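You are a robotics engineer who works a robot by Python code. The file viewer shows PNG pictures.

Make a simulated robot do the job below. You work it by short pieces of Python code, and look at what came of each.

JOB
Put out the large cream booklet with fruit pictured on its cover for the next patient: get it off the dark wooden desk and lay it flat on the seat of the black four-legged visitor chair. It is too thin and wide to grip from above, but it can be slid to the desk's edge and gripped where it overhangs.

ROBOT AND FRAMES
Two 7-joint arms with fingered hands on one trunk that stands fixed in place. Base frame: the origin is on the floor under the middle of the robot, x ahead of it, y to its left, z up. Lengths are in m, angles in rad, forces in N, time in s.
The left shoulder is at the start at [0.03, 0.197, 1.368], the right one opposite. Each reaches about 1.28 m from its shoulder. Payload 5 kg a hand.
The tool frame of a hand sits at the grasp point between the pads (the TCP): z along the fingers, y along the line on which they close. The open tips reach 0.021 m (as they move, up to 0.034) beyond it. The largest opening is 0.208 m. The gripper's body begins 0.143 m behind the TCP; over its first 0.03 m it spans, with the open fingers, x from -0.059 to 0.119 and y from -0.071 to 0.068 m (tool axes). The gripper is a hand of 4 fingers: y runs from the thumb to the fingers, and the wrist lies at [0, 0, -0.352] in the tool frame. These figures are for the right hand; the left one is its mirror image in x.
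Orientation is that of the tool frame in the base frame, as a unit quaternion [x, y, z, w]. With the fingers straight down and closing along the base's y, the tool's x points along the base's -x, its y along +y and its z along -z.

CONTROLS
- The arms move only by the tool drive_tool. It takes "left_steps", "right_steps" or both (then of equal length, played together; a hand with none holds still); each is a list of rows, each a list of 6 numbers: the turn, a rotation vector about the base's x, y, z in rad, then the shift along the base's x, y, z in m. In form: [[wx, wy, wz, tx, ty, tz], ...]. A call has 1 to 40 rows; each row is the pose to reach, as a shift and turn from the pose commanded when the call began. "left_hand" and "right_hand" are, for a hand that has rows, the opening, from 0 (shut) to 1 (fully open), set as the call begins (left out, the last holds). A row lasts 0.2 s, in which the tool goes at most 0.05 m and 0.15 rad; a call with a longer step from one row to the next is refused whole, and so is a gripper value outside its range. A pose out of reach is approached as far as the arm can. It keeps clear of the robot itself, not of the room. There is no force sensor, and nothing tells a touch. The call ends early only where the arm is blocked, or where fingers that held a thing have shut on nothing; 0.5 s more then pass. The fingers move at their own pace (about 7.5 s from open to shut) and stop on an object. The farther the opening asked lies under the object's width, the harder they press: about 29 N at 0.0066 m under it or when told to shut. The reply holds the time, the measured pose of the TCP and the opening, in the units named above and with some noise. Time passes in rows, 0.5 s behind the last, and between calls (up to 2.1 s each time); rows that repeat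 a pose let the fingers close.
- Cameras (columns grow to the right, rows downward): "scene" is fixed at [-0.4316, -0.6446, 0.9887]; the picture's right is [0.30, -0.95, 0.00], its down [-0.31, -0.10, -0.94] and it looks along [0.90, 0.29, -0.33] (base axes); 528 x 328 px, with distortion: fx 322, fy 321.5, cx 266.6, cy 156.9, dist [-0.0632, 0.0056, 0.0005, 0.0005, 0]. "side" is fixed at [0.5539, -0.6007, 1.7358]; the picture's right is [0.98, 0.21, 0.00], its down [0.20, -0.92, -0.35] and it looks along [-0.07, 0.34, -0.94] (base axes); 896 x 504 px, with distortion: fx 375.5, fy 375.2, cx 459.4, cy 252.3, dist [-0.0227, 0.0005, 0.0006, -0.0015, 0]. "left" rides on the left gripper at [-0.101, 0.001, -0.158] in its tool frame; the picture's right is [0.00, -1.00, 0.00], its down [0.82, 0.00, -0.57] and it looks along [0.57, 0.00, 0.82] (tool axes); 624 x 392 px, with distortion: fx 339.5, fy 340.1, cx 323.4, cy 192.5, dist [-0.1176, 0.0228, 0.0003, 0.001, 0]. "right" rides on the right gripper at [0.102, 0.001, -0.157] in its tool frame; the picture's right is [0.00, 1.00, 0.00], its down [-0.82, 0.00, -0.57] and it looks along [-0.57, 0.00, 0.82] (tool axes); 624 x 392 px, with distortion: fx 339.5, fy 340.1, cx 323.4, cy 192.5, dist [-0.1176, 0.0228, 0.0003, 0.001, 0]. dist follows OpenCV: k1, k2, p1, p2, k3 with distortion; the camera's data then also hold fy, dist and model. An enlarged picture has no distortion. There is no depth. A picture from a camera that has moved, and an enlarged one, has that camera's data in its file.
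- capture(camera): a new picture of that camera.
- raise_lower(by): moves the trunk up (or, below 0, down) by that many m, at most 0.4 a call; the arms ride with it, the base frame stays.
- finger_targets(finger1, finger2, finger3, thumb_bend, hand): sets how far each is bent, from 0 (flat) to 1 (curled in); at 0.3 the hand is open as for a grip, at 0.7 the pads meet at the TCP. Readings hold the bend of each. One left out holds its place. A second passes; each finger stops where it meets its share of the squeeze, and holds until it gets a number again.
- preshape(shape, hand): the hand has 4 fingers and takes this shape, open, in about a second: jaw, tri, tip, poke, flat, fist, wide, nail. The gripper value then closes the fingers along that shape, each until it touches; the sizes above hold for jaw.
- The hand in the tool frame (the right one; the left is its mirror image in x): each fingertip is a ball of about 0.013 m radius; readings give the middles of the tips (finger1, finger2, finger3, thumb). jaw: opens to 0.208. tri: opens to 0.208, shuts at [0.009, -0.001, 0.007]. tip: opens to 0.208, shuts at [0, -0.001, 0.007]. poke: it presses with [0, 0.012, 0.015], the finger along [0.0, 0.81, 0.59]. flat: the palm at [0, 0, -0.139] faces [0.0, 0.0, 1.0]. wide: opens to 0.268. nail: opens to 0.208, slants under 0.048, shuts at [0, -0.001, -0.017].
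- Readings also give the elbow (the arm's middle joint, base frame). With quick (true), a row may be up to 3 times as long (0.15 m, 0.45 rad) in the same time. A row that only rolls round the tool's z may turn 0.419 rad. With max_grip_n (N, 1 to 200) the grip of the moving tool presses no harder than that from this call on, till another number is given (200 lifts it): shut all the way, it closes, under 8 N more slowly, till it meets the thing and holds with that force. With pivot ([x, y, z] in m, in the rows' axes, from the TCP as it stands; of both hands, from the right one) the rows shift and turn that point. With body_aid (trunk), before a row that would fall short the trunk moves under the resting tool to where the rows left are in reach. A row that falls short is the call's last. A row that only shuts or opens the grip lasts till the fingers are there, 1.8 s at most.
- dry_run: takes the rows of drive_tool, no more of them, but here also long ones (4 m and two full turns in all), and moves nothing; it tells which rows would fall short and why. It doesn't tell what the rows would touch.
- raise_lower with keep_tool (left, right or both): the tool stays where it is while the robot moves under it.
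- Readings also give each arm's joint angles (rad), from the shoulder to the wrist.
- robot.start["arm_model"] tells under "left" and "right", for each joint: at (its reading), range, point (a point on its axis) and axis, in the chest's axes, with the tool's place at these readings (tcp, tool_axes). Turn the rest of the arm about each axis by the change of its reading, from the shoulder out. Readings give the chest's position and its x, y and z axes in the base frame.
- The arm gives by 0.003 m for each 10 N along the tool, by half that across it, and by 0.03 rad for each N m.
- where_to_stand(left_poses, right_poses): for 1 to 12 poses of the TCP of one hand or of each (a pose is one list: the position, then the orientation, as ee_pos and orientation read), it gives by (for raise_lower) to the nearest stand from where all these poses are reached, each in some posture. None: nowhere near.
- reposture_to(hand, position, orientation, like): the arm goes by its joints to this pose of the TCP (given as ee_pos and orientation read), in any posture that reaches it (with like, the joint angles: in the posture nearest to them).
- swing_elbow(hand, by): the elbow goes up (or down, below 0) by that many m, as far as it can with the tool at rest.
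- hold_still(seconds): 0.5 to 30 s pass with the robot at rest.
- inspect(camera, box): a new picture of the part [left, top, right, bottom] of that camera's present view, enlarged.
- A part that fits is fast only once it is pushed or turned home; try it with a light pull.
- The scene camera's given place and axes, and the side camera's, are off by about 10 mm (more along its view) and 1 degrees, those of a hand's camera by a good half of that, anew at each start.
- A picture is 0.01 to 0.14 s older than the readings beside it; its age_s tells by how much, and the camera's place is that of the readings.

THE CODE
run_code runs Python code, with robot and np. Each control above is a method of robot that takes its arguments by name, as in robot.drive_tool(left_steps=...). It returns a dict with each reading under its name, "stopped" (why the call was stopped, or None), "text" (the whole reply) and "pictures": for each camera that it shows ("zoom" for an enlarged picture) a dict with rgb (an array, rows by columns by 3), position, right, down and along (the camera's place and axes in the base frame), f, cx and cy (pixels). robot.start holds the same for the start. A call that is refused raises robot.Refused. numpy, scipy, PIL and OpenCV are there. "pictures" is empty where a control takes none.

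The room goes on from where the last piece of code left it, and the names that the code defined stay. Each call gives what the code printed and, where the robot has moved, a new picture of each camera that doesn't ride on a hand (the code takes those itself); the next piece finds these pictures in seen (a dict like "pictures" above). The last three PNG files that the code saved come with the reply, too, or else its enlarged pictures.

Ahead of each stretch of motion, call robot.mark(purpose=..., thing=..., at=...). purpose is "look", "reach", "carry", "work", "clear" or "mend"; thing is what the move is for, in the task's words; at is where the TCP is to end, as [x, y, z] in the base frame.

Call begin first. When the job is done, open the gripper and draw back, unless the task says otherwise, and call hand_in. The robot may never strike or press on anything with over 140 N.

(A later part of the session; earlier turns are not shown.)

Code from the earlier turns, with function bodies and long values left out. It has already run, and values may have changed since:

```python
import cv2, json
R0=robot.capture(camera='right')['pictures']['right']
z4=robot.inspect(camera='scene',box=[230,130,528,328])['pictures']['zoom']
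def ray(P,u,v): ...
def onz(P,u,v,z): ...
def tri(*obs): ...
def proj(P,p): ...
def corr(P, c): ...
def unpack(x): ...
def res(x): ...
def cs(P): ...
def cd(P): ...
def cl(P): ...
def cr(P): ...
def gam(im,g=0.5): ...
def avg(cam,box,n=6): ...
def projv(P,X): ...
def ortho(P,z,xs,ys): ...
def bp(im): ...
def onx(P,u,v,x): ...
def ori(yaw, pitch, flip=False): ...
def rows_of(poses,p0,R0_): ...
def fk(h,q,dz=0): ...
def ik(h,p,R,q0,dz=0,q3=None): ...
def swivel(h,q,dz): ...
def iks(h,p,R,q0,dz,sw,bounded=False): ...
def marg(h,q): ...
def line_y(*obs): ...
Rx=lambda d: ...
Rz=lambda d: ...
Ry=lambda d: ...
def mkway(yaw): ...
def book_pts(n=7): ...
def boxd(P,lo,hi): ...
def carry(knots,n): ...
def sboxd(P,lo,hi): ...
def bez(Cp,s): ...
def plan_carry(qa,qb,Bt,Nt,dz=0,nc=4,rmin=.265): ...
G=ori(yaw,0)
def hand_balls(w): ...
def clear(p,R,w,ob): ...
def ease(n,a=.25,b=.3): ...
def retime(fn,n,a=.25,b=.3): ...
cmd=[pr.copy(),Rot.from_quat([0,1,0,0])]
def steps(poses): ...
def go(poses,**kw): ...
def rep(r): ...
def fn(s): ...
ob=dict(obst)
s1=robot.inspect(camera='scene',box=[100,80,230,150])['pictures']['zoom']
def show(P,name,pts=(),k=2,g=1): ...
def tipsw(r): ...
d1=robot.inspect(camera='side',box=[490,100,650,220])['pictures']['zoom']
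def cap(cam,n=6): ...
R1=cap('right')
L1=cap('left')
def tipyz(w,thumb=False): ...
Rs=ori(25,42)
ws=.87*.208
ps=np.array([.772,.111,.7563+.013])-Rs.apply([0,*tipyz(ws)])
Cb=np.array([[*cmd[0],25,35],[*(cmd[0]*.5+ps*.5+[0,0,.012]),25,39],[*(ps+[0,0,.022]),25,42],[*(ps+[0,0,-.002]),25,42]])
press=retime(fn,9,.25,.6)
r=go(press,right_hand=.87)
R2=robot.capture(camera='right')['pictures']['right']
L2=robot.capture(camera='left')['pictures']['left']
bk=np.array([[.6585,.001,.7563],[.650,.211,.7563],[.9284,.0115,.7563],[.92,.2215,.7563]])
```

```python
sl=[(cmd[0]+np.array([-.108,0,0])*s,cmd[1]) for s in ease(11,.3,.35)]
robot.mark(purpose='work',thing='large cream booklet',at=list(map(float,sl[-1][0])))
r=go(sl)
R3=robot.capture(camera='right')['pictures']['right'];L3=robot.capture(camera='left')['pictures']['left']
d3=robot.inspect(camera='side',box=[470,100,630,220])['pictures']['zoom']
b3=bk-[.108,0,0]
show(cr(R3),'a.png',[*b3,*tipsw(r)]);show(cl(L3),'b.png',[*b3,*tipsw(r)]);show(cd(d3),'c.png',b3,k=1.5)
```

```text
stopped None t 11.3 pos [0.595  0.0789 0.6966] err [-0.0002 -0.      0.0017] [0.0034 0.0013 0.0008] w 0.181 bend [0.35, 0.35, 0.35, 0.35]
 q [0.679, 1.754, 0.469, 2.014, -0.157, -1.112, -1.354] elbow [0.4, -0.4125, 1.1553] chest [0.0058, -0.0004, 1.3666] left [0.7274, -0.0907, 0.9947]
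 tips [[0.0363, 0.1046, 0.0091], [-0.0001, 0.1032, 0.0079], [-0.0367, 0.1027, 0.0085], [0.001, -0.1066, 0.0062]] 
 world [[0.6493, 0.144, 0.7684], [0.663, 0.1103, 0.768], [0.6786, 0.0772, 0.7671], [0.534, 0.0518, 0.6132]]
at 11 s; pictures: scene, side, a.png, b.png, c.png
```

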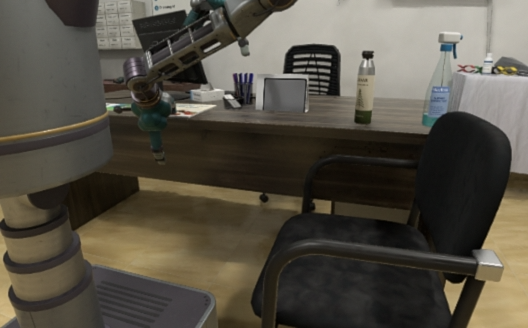

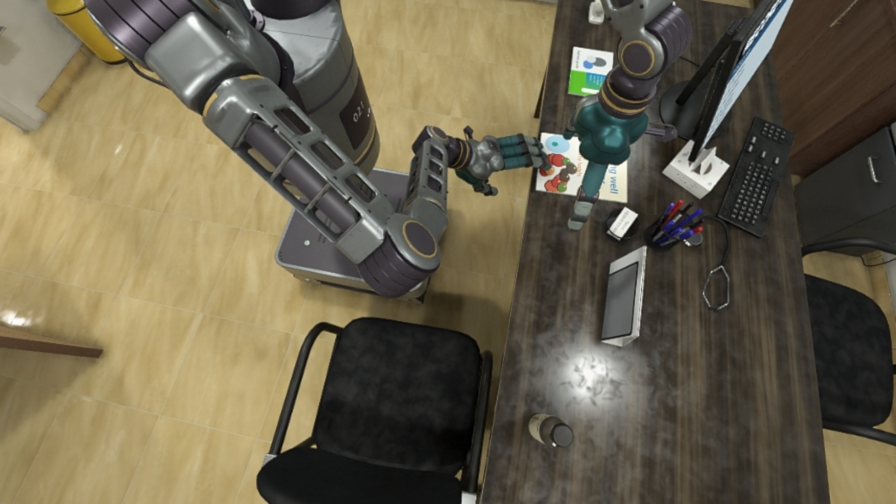

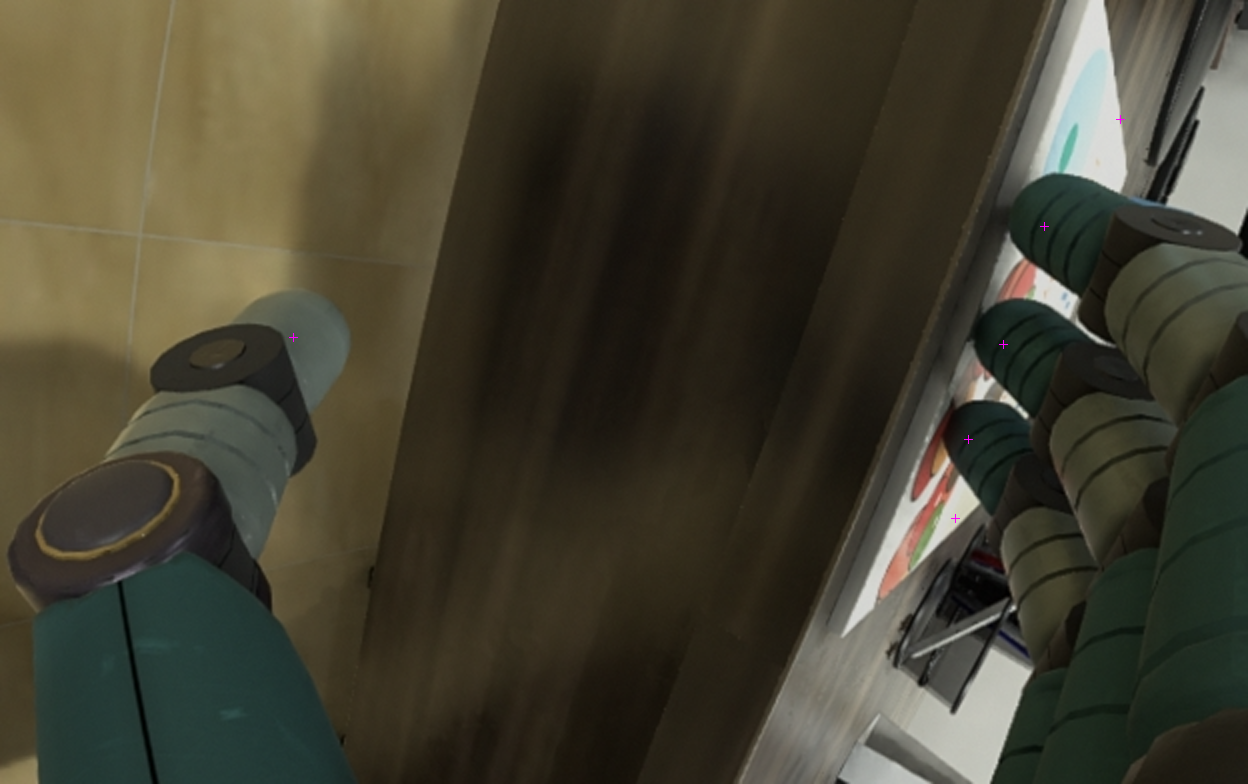

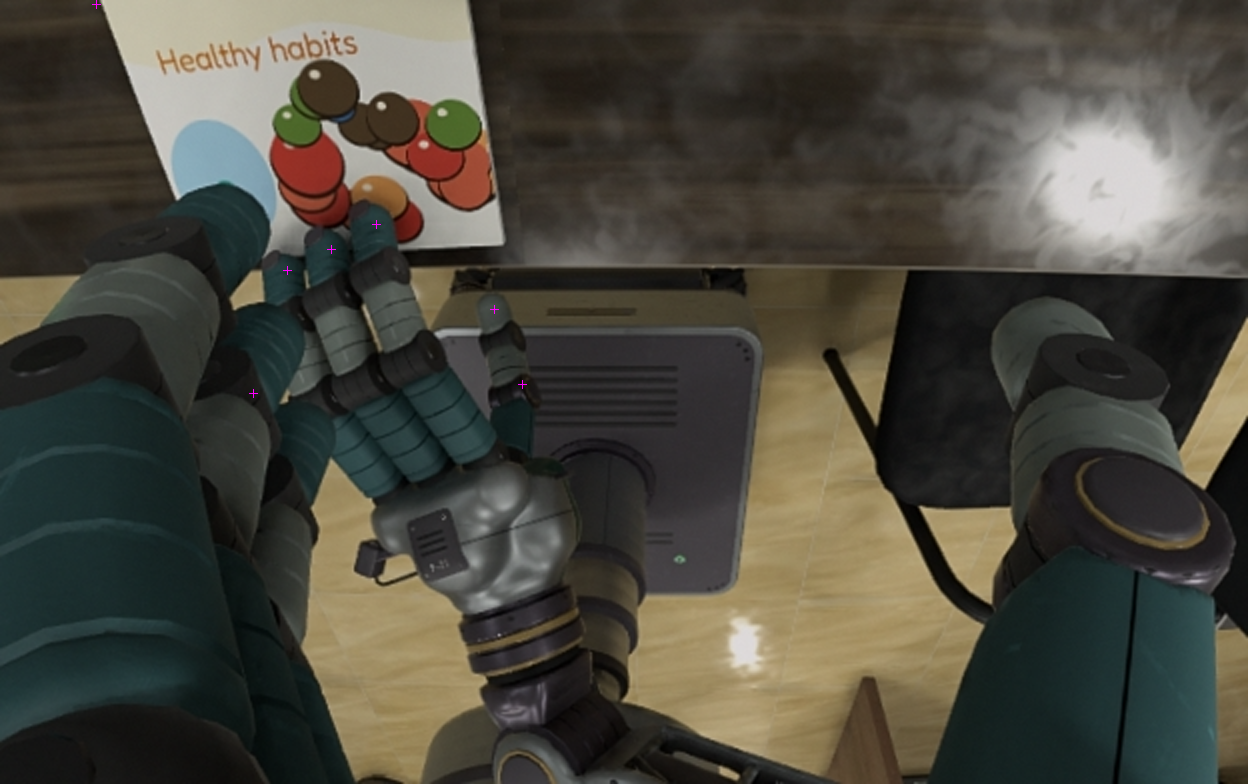

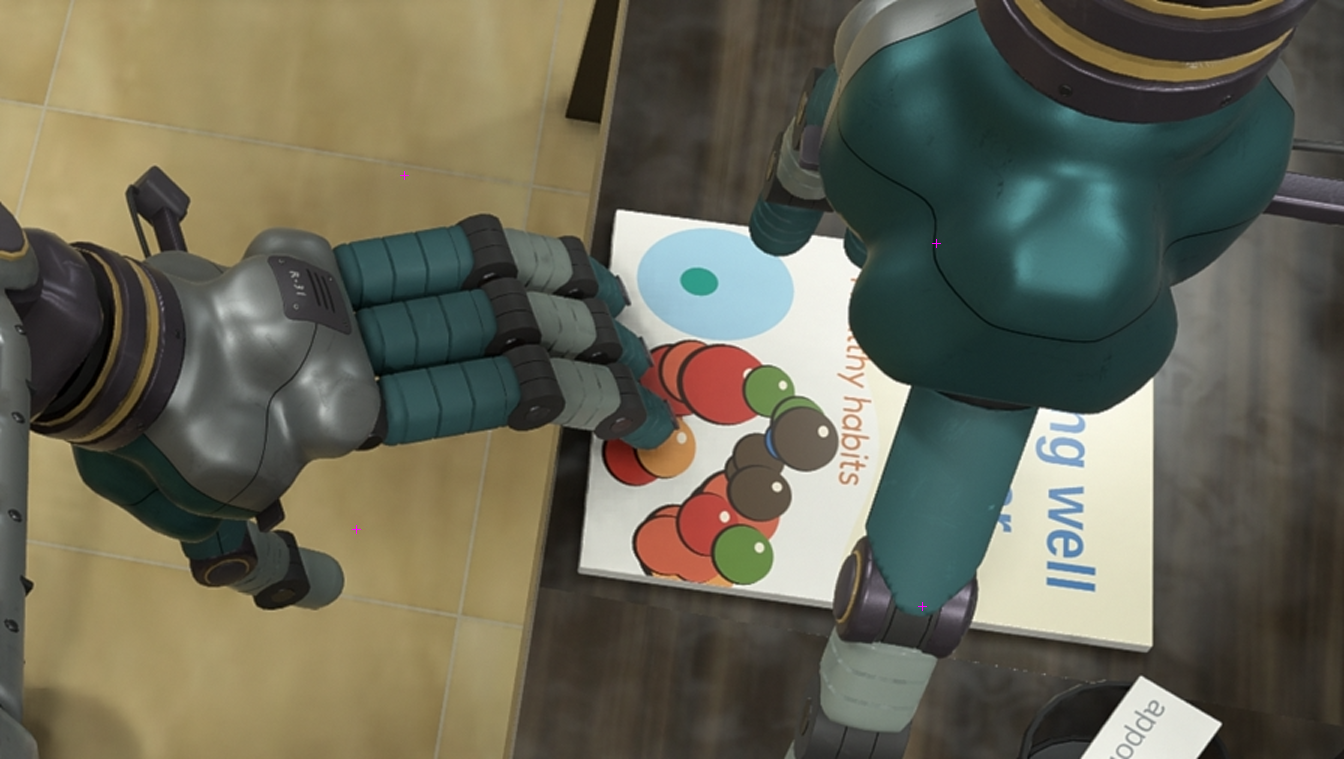

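```python
e1=robot.inspect(camera='right',box=[430,130,570,260])['pictures']['zoom']
e2=robot.inspect(camera='scene',box=[150,90,220,130])['pictures']['zoom']
e3=robot.inspect(camera='left',box=[120,85,230,160])['pictures']['zoom']
T=tipsw(r);T0=T.copy();T0[:,2]=.7563
show(cr(e1),'a.png',[*T,*T0[:3]],g=.7);show(cs(e2),'b.png',[*T,*T0[:3],*bk],g=.7);show(cl(e3),'c.png',[*T,*T0[:3]],g=.7)
```

```text
at 11 s; pictures: a.png, b.png, c.png
```

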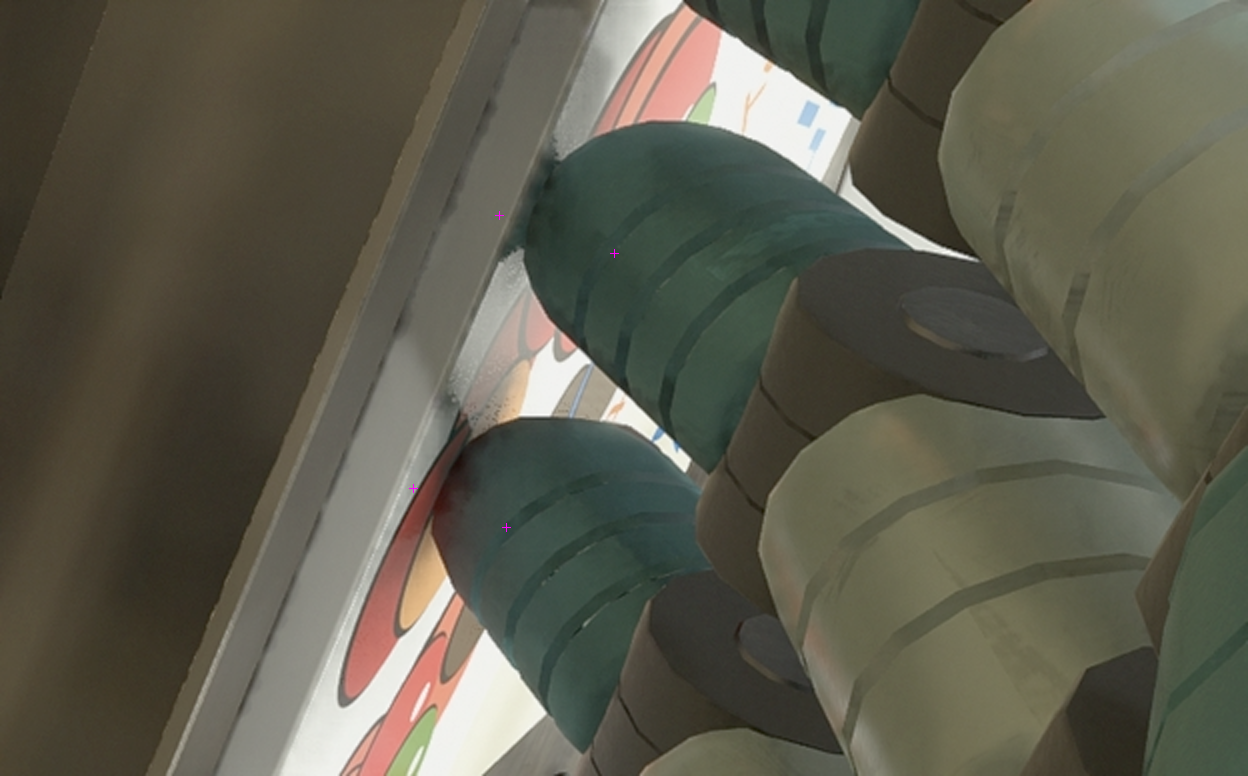

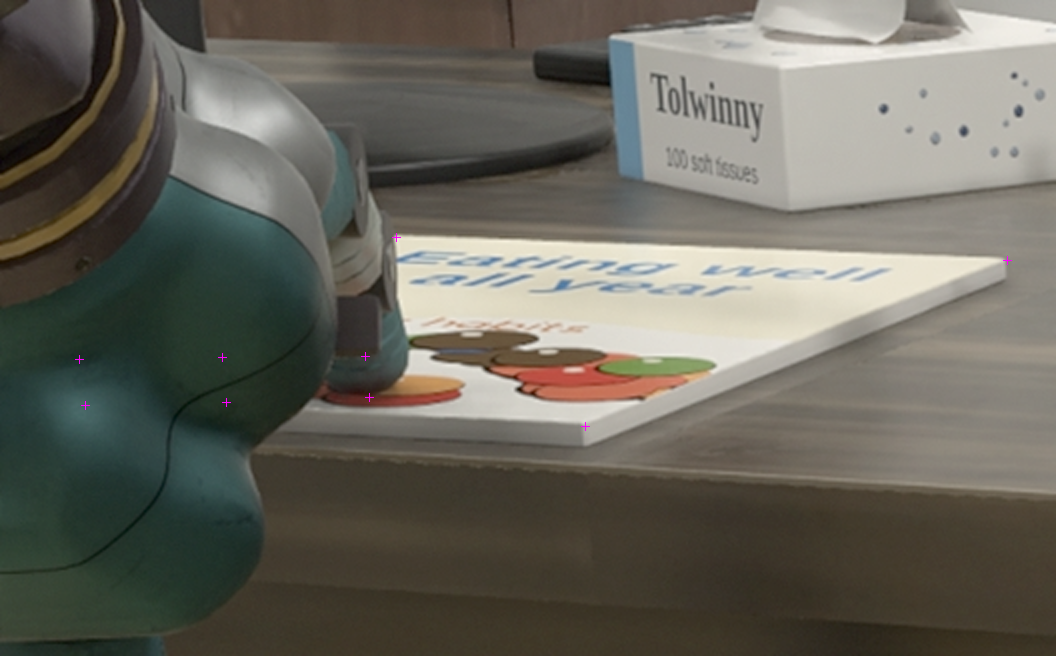

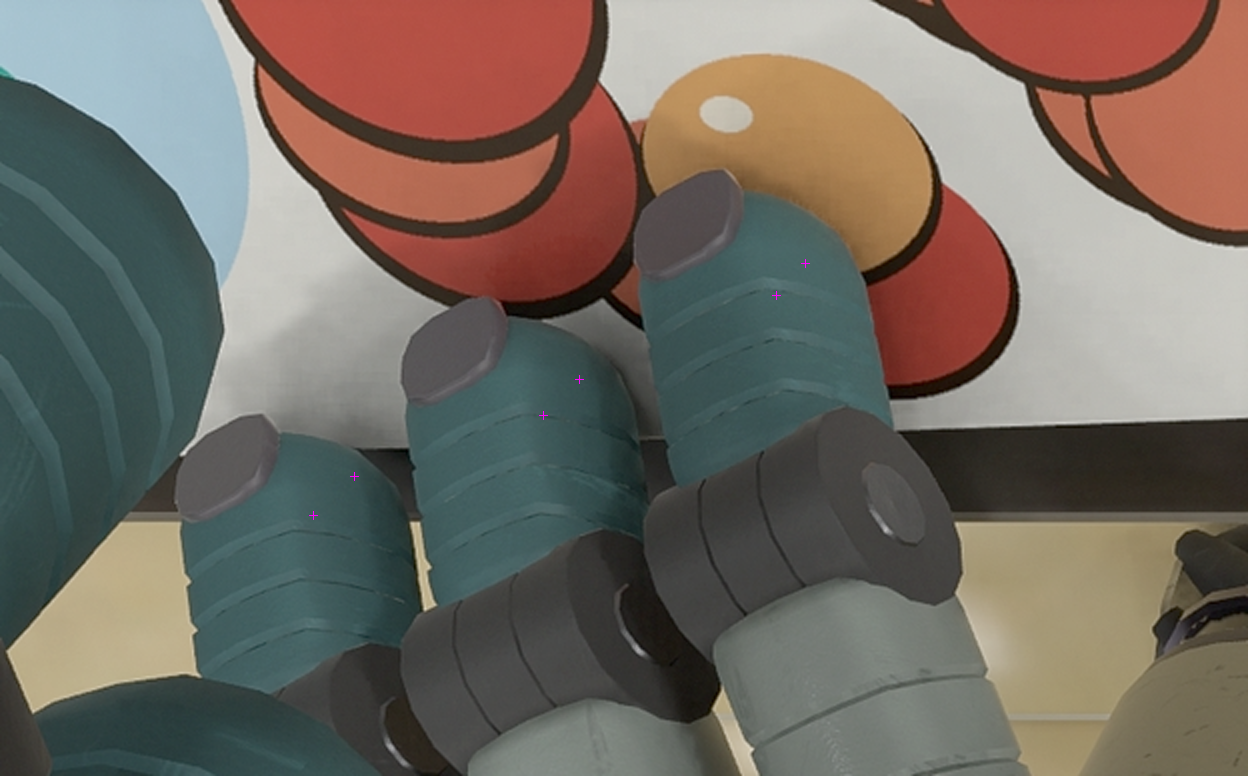

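```python
c0=cmd[0].copy();c1=c0+[.110,0,-.006]
Cb=np.array([[*c0,25,42],[*(c0+[0,0,.02]),25,42],[*(c1+[0,0,.03]),25,42],[*(c1+[0,0,.018]),25,42],[*c1,25,42]])
back=retime(fn,13,.25,.55);print(steps(back),[clear(p,R,ws,ob) for p,R in back[-5:]])
robot.mark(purpose='mend',thing='large cream booklet',at=list(map(float,c1)))
r=go(back)
R4=robot.capture(camera='right')['pictures']['right']
e1=robot.inspect(camera='right',box=[430,130,570,260])['pictures']['zoom']
show(cr(R4),'a.png',[*bk,*tipsw(r)]);show(cr(e1),'b.png',tipsw(r),g=.7)
```

```text
(np.float64(0.016346062201953622), 2.9504581591051765e-16) [[('book', 0.006), ('desk', 0.012), ('panel', 0.024)], [('book', 0.001), ('desk', 0.007), ('panel', 0.019)], [('book', -0.005), ('desk', 0.001), ('panel', 0.018)], [('book', -0.008), ('desk', -0.002), ('panel', 0.018)], [('book', -0.009), ('desk', -0.003), ('panel', 0.018)]]
stopped None t 14.4 pos [0.7051 0.0807 0.6927] err [-0.0001  0.0018  0.0038] [ 0.0092 -0.013   0.0018] w 0.1829 bend [0.34, 0.34, 0.34, 0.35]
 q [0.618, 1.723, 0.55, 1.808, -0.072, -0.906, -1.37] elbow [0.4263, -0.396, 1.1804] chest [0.0057, -0.0004, 1.3669] left [0.7273, -0.0906, 0.9948]
 tips [[0.0368, 0.1056, 0.0075], [-0.0001, 0.1064, 0.0082], [-0.0365, 0.1066, 0.0082], [0.001, -0.1066, 0.0062]] 
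 world [[0.7576, 0.1457, 0.7674], [0.7742, 0.1127, 0.7675], [0.7897, 0.0798, 0.7675], [0.6453, 0.0541, 0.6083]]
at 14 s; pictures: scene, side, a.png, b.png
```

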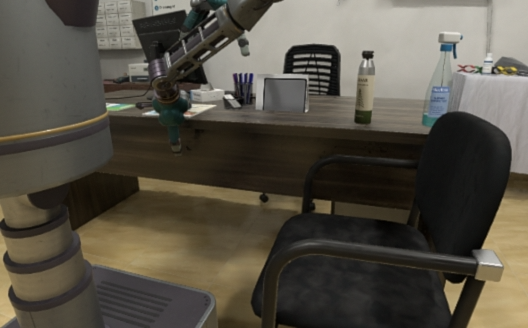

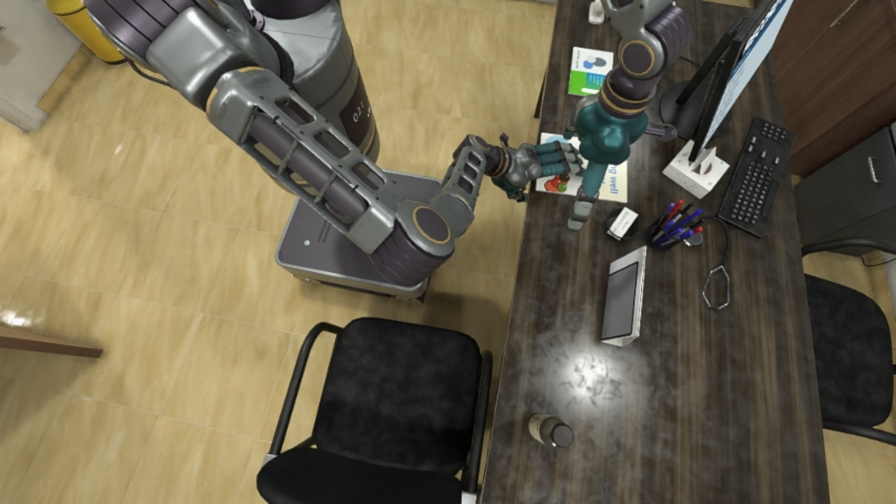

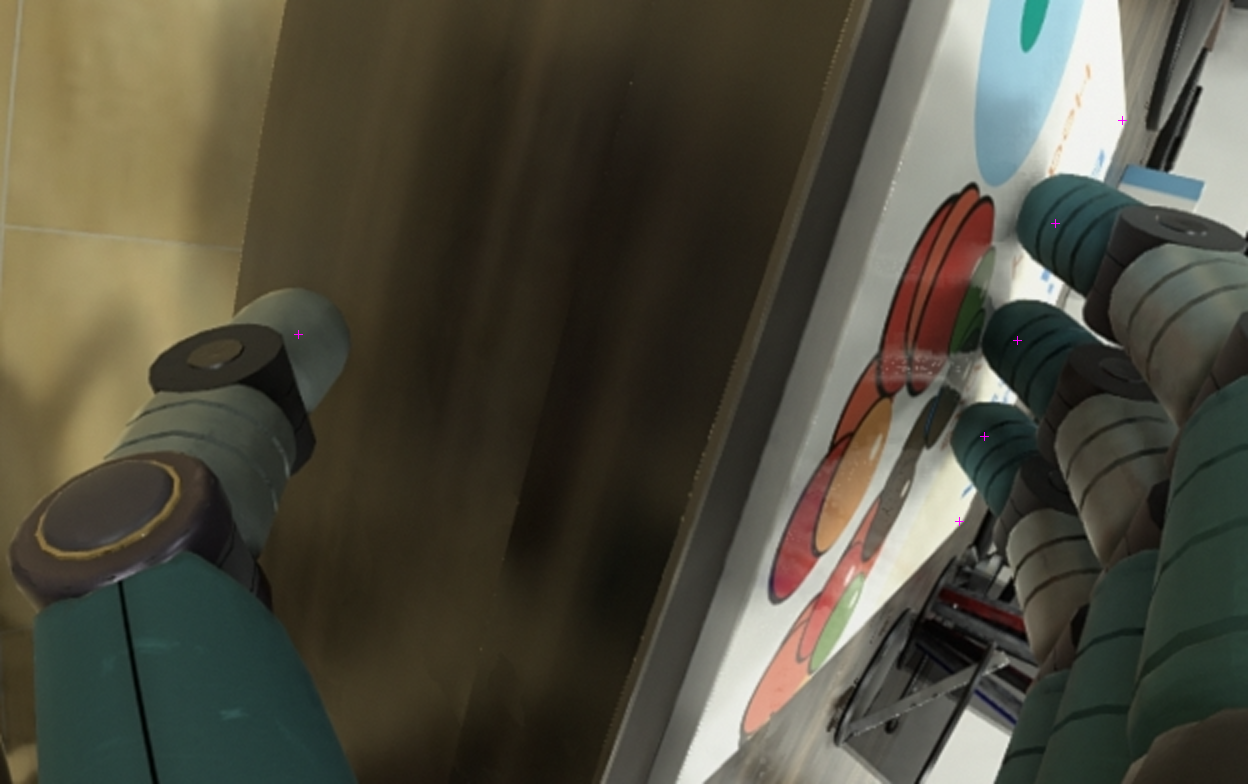

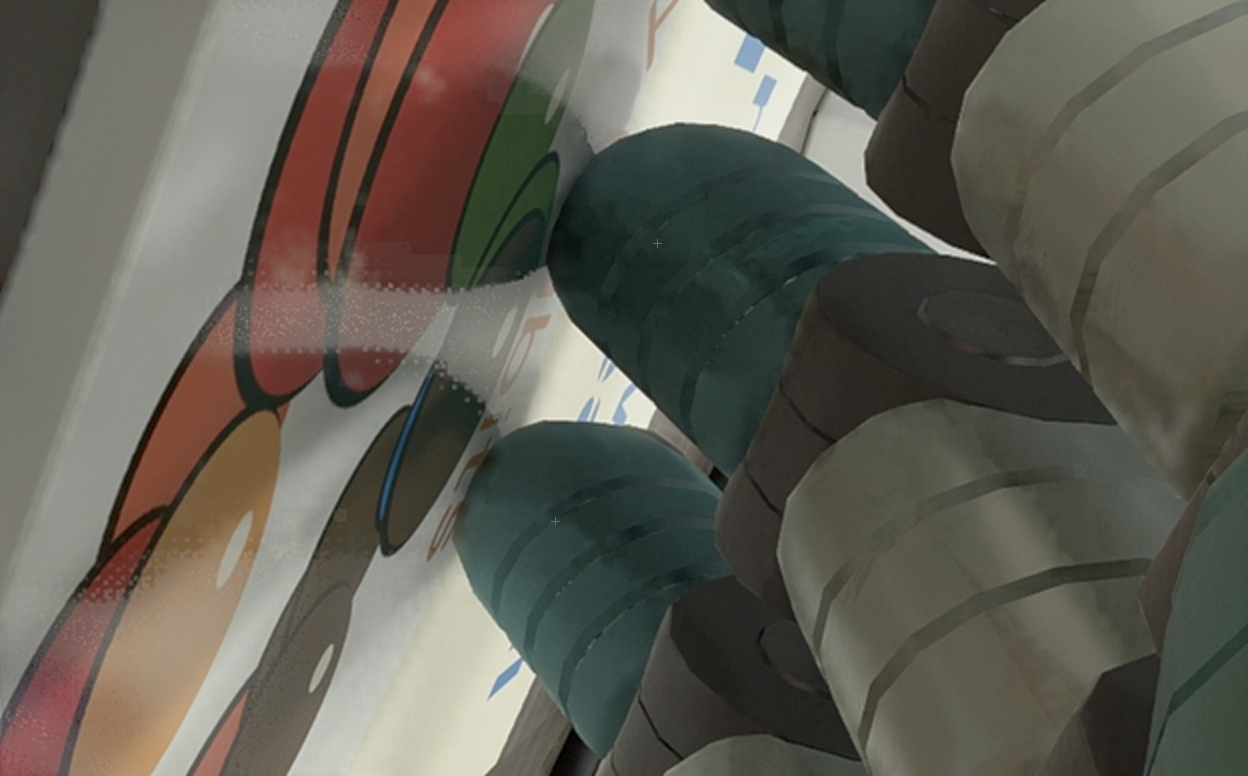

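```python
def book_shift(L,Lref=L3):
    xs_=np.arange(.54,.80,.001);ys_=np.arange(-.03,.07,.001)
    a=ortho(cl(L),.7563,xs_,ys_);b=ortho(cl(Lref),.7563,xs_,ys_)
    i0,j0=33,160;t=b[i0:i0+30,j0:j0+70]
    m=cv2.matchTemplate(a,t,cv2.TM_CCOEFF_NORMED);_,mx,_,loc=cv2.minMaxLoc(m);return (loc[0]-j0)*.001,(loc[1]-i0)*.001,mx
end=cmd[0]+[-.110,0,-.003]
robot.mark(purpose='work',thing='large cream booklet',at=list(map(float,end)))
c0=cmd[0].copy()
r=go([(c0+np.array([-.03*s,0,-.003*min(1,(i+1)/2)]),cmd[1]) for i,s in enumerate(ease(5,.6,0))])
sh=book_shift(robot.capture(camera='left')['pictures']['left']);print(sh)
if sh[0]<-.02 and sh[2]>.7:
    c0=cmd[0].copy()
    r=go([(c0+(end-c0)*s,cmd[1]) for s in ease(8,.2,.45)])
L5=robot.capture(camera='left')['pictures']['left'];print(book_shift(L5))
R5=robot.capture(camera='right')['pictures']['right']
d5=robot.inspect(camera='side',box=[470,100,630,220])['pictures']['zoom']
show(cr(R5),'a.png',[*b3,*tipsw(r)]);show(cl(L5),'b.png',[*b3,*tipsw(r)]);show(cd(d5),'c.png',b3,k=1.5)
```

```text
stopped None t 15.9 pos [0.6777 0.0795 0.6937] err [0.0025 0.0006 0.0078] [ 0.0145 -0.0209 -0.006 ] w 0.1833 bend [0.35, 0.35, 0.35, 0.35]
 q [0.646, 1.74, 0.536, 1.857, -0.113, -0.962, -1.363] elbow [0.4149, -0.4035, 1.1703] chest [0.0043, -0.0, 1.3683] left [0.7272, -0.0912, 0.9932]
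 tips [[0.0368, 0.1046, 0.0078], [0.0003, 0.1055, 0.0081], [-0.0372, 0.1062, 0.0081], [0.0001, -0.1061, 0.0067]] 
 world [[0.7297, 0.1435, 0.7683], [0.7457, 0.1107, 0.7686], [0.7617, 0.0768, 0.7689], [0.6194, 0.0533, 0.6087]]
(-0.025, -0.001, 0.9896293878555298)
stopped None t 18.0 pos [0.5987 0.0794 0.694 ] err [0.0035 0.0005 0.0081] [ 0.0167 -0.0224 -0.0065] w 0.1811 bend [0.35, 0.35, 0.35, 0.35]
 q [0.703, 1.775, 0.471, 1.998, -0.202, -1.108, -1.354] elbow [0.3947, -0.4164, 1.144] chest [0.0049, -0.0021, 1.3657] left [0.7272, -0.0913, 0.9933]
 tips [[0.0376, 0.1033, 0.008], [0.0001, 0.1038, 0.008], [-0.0374, 0.1028, 0.0082], [0.0007, -0.1064, 0.0057]] 
 world [[0.6496, 0.1437, 0.7677], [0.6656, 0.1097, 0.7678], [0.6807, 0.0754, 0.7667], [0.5394, 0.0535, 0.6093]]
(-0.107, -0.002, 0.9813246726989746)
at 18 s; pictures: scene, side, a.png, b.png, c.png
```

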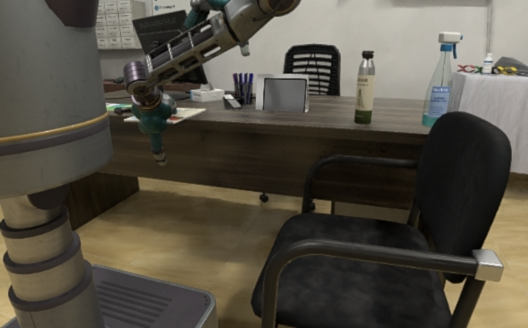

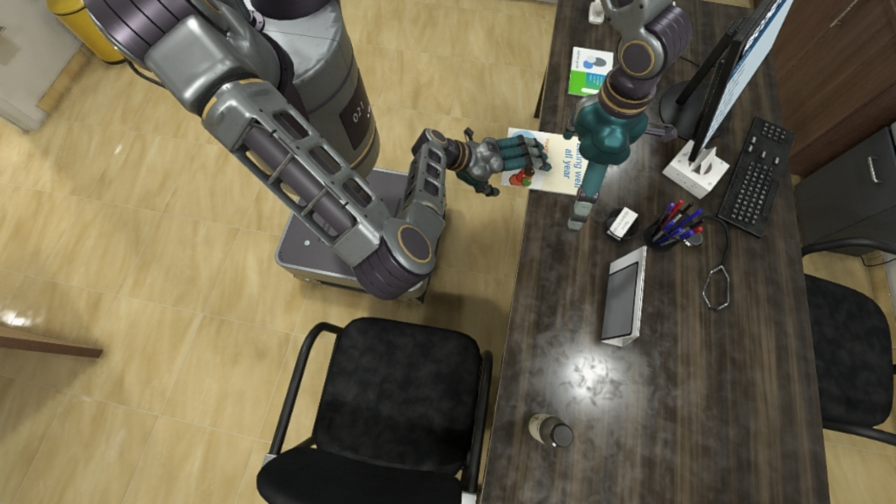

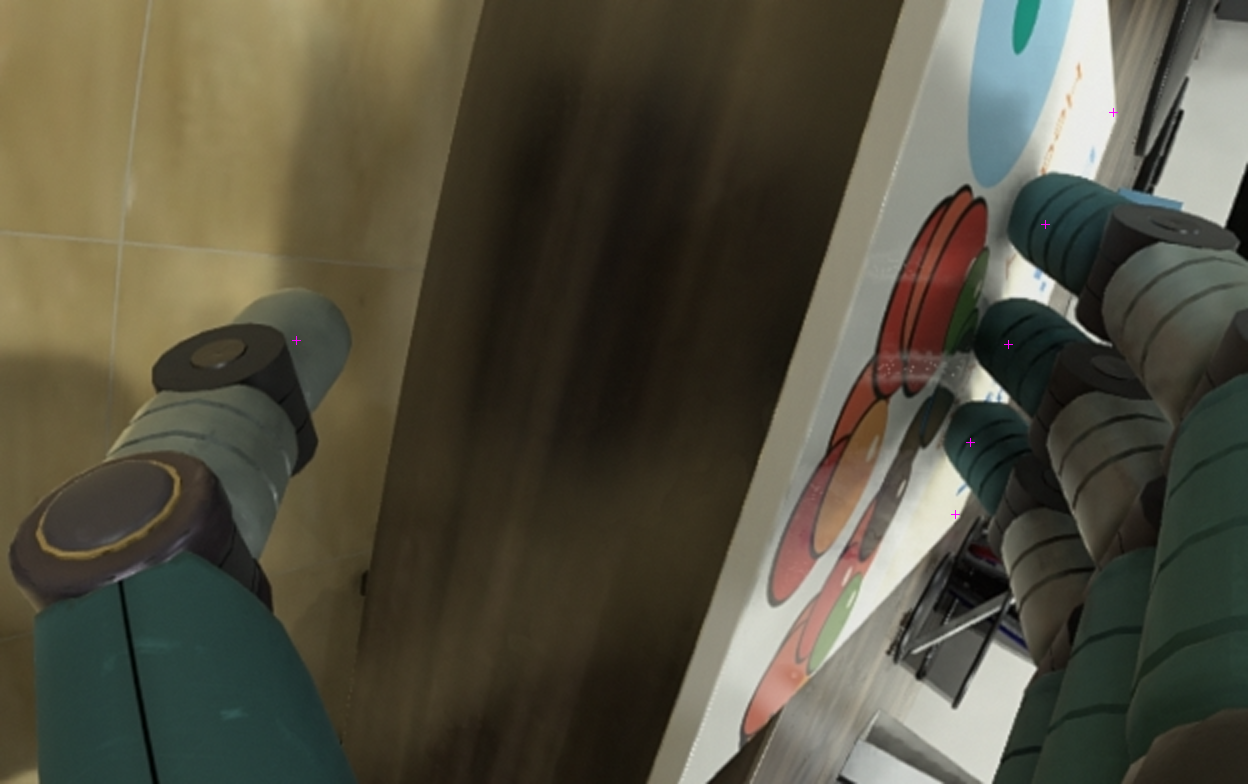

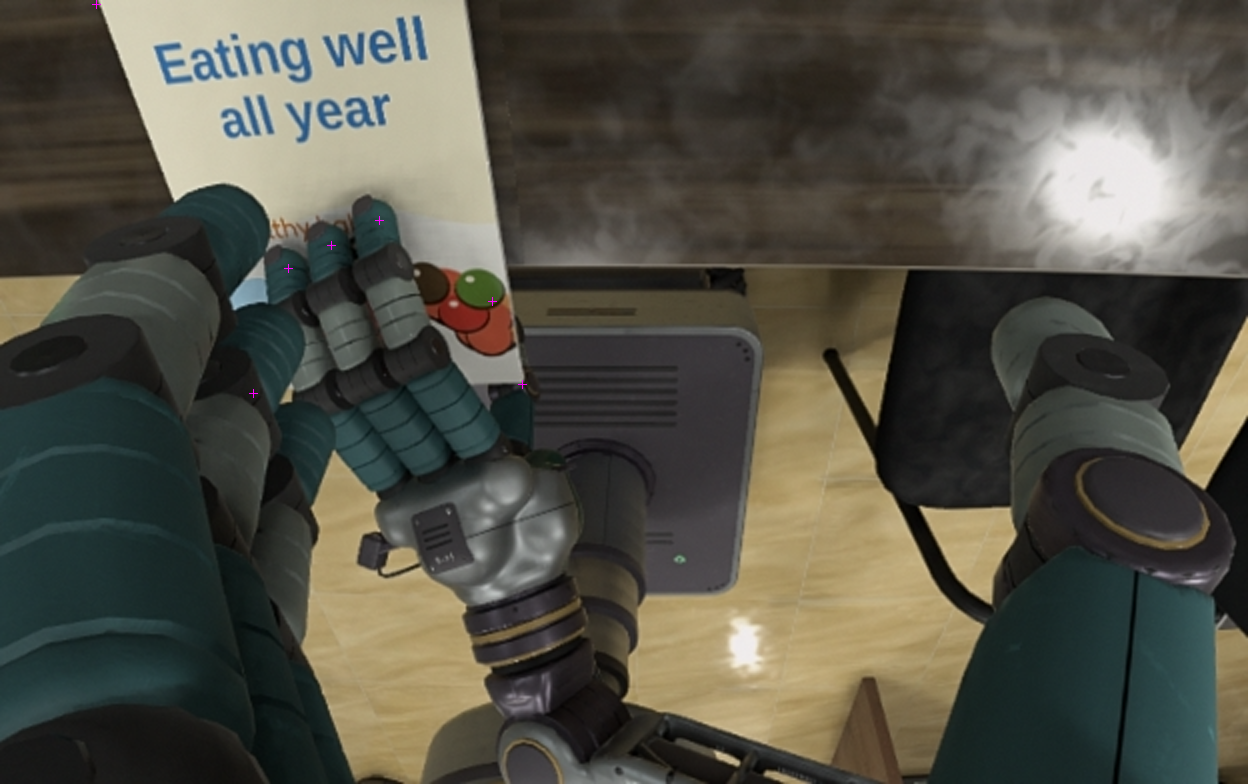

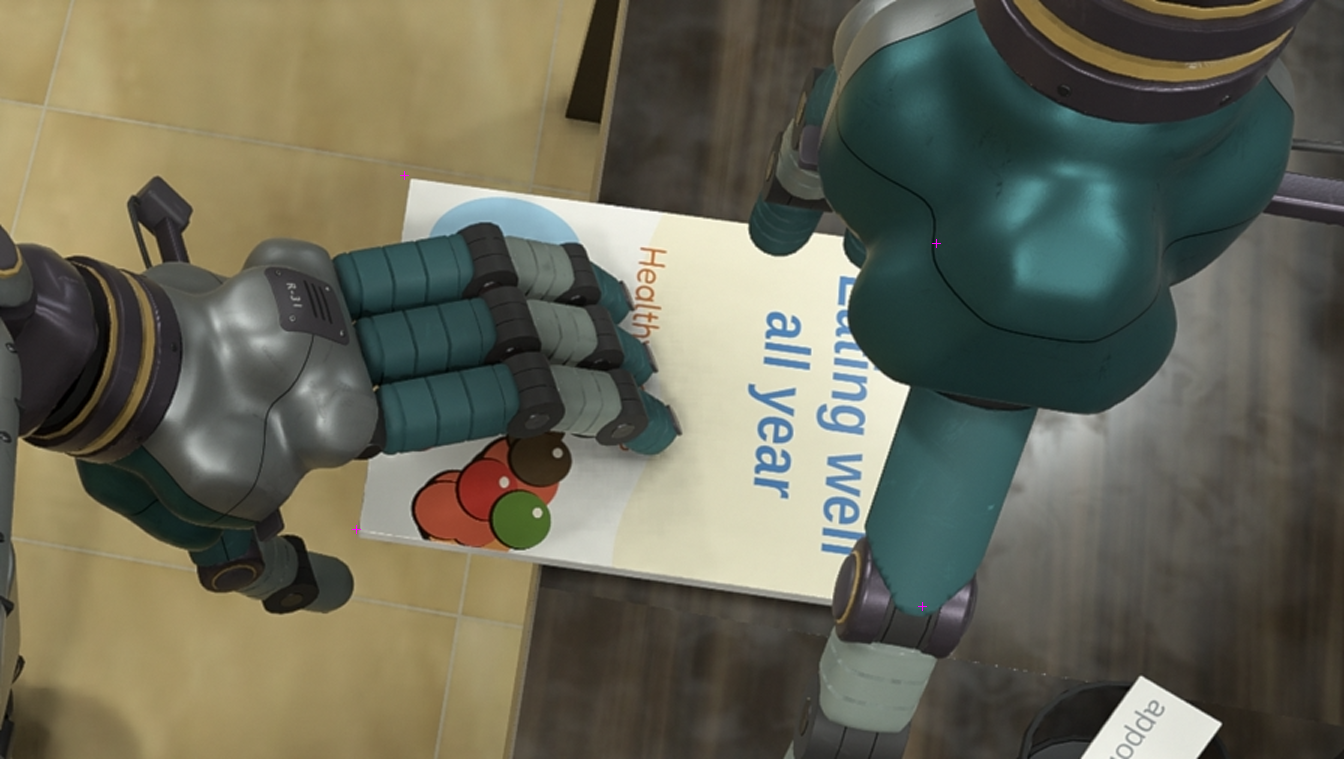

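```python
nr,nl=onz(cd(d5),358/1.5,531/1.5,.7563),onz(cd(d5),411/1.5,180/1.5,.7563);print(nr,nl,onz(cd(d5),830/1.5,598/1.5,.7563))
ey=(nl-nr)/np.linalg.norm(nl-nr);exx=np.cross(ey,[0,0,1]);byaw=np.degrees(np.arctan2(exx[1],exx[0]));bc=(nr+nl)/2+.135*exx;bc[2]=.7515;print(bc,byaw)
ob['book']=([.544,0,.749],[.822,.22,.755])
G=ori(25,0);pg=np.array([.606,.095,.7515])
Cb=np.array([[*cmd[0],25,42],[*(cmd[0]+[.003,.001,.022]),25,40],[.600,.092,.742,25,14],[*pg,25,0]])
piv=retime(fn,18,.25,.45);print(steps(piv))
for i,(p,R) in enumerate(piv):print(p.round(3),clear(p,R,max(.033,.181-.0277*.2*(i+2)),ob))
print(clear(pg,G,.033,ob))
print(robot.dry_run(right_steps=rows_of(piv,*cmd))['text'])
```

```text
[ 0.552  -0.0001  0.7563] [0.546  0.2083 0.7563] [0.7775 0.0075 0.7563]
[0.6839 0.108  0.7515] 1.6380323590387889
(np.float64(0.007176947170557018), 0.06396540342205173)
[0.595 0.079 0.688] [('book', -0.013), ('desk', -0.008), ('panel', 0.022)]
[0.596 0.079 0.692] [('book', -0.009), ('desk', -0.005), ('panel', 0.026)]
[0.597 0.08  0.698] [('book', -0.004), ('desk', 0.001), ('panel', 0.032)]
[0.597 0.082 0.705] [('book', 0.004), ('desk', 0.008), ('panel', 0.04)]
[0.598 0.083 0.712] [('book', 0.012), ('desk', 0.017), ('panel', 0.049)]
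[0.599 0.085 0.718] [('book', 0.019), ('desk', 0.024), ('panel', 0.057)]
[0.599 0.086 0.723] [('book', 0.025), ('desk', 0.03), ('panel', 0.064)]
[0.6   0.088 0.728] [('book', 0.03), ('desk', 0.035), ('panel', 0.07)]
[0.601 0.089 0.733] [('book', 0.034), ('desk', 0.039), ('panel', 0.075)]
[0.602 0.09  0.738] [('book', 0.038), ('desk', 0.043), ('panel', 0.073)]
[0.602 0.092 0.741] [('book', 0.041), ('desk', 0.045), ('panel', 0.068)]
[0.603 0.093 0.744] [('book', 0.041), ('desk', 0.046), ('panel', 0.063)]
[0.604 0.093 0.747] [('desk', 0.04), ('book', 0.04), ('panel', 0.06)]
[0.605 0.094 0.749] [('desk', 0.034), ('book', 0.038), ('panel', 0.057)]
[0.605 0.095 0.75 ] [('desk', 0.03), ('book', 0.036), ('panel', 0.054)]
[0.606 0.095 0.751] [('desk', 0.026), ('book', 0.034), ('panel', 0.053)]
[0.606 0.095 0.751] [('desk', 0.023), ('book', 0.031), ('panel', 0.052)]
[0.606 0.095 0.752] [('desk', 0.021), ('book', 0.028), ('panel', 0.052)]
[('book', 0.007), ('desk', 0.014), ('panel', 0.052)]
every row is in reach
right fingertips at the last pose, as now bent (base frame): [[0.597, 0.133, 0.856], [0.613, 0.099, 0.856], [0.629, 0.066, 0.856], [0.611, 0.098, 0.647]]
at 18 s; pictures: scene, side
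```

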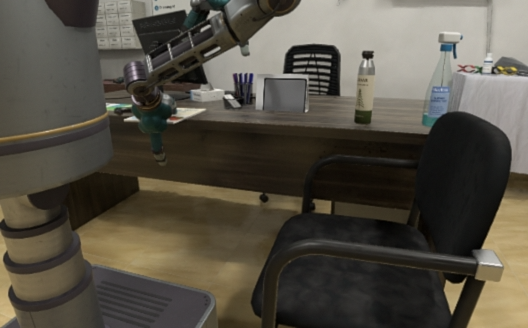

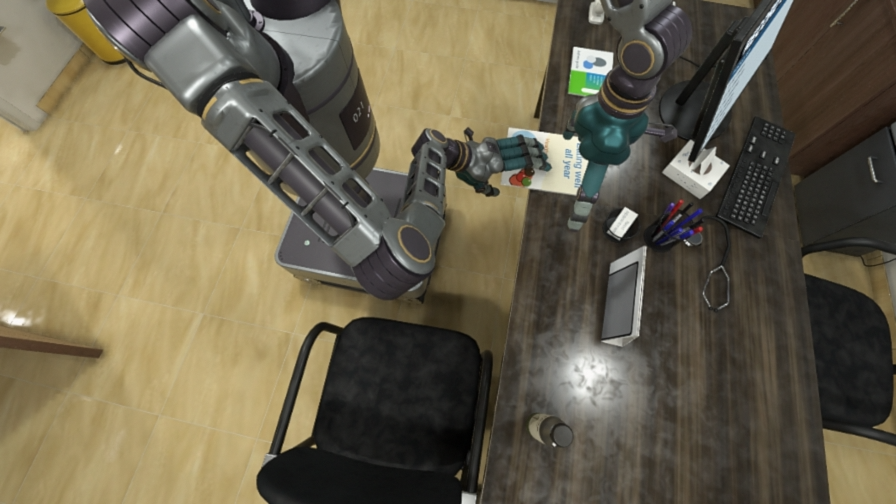

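```python
c1=cmd[0]+[.003,.001,.016]
Cb=np.array([[*c1,25,41.5],[*(c1+[.001,.001,.018]),25,39],[.601,.092,.744,25,14],[*pg,25,0]])
piv=[(c1,ori(25,41.5))]+retime(fn,19,0,.5);print(steps(piv))
robot.mark(purpose='reach',thing='large cream booklet',at=list(map(float,pg)))
r=go(piv,right_hand=.16)
```

```text
(np.float64(0.016309506430300102), 0.051592836983028814)
stopped None t 22.6 pos [0.6061 0.0959 0.7532] err [0.0001 0.0009 0.0017] [0.0015 0.0024 0.0032] w 0.0348 bend [0.64, 0.64, 0.64, 0.63]
 q [0.843, 2.014, 0.291, 1.686, -1.187, -1.34, -0.953] elbow [0.3162, -0.3957, 1.0363] chest [0.0051, -0.0018, 1.3654] left [0.7274, -0.0911, 0.9931]
 tips [[0.0375, 0.028, 0.0079], [0.0004, 0.0279, 0.0079], [-0.0375, 0.028, 0.0074], [0.0001, -0.034, 0.005]] 
 world [[0.5974, 0.1332, 0.7813], [0.6131, 0.0996, 0.7811], [0.6288, 0.0651, 0.7811], [0.6105, 0.0982, 0.7192]]
at 23 s; pictures: scene, side
```

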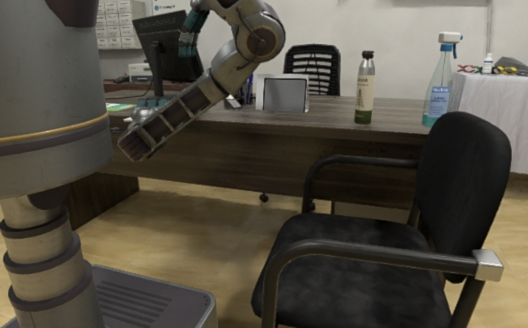

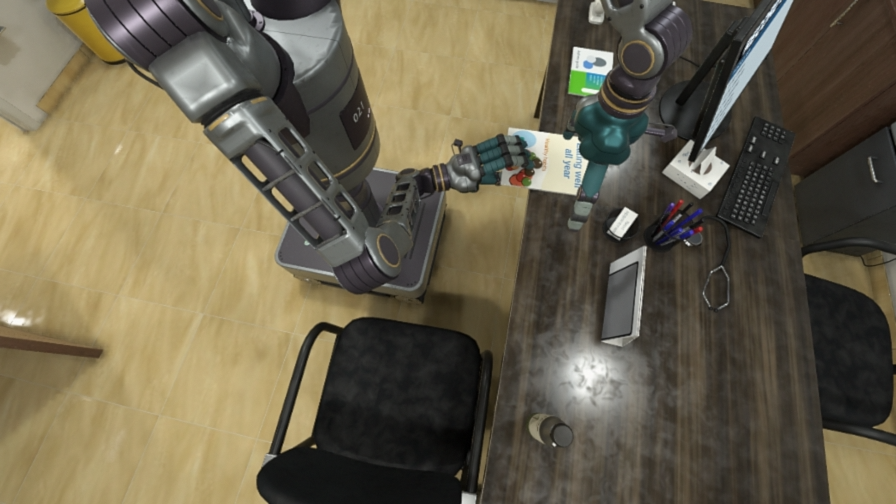

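```python
L6=robot.capture(camera='left')['pictures']['left'];print(book_shift(L6))
R6=robot.capture(camera='right')['pictures']['right']
d6=robot.inspect(camera='side',box=[470,100,630,220])['pictures']['zoom']
b5=np.array([nr,nl,nr+.27*exx,nl+.27*exx])
show(cr(R6),'a.png',[*b5,pg]);show(cl(L6),'b.png',b5);show(cd(d6),'c.png',b5,k=1.5)
```

```text
(-0.107, -0.002, 0.9646283984184265)
at 23 s; pictures: a.png, b.png, c.png
```

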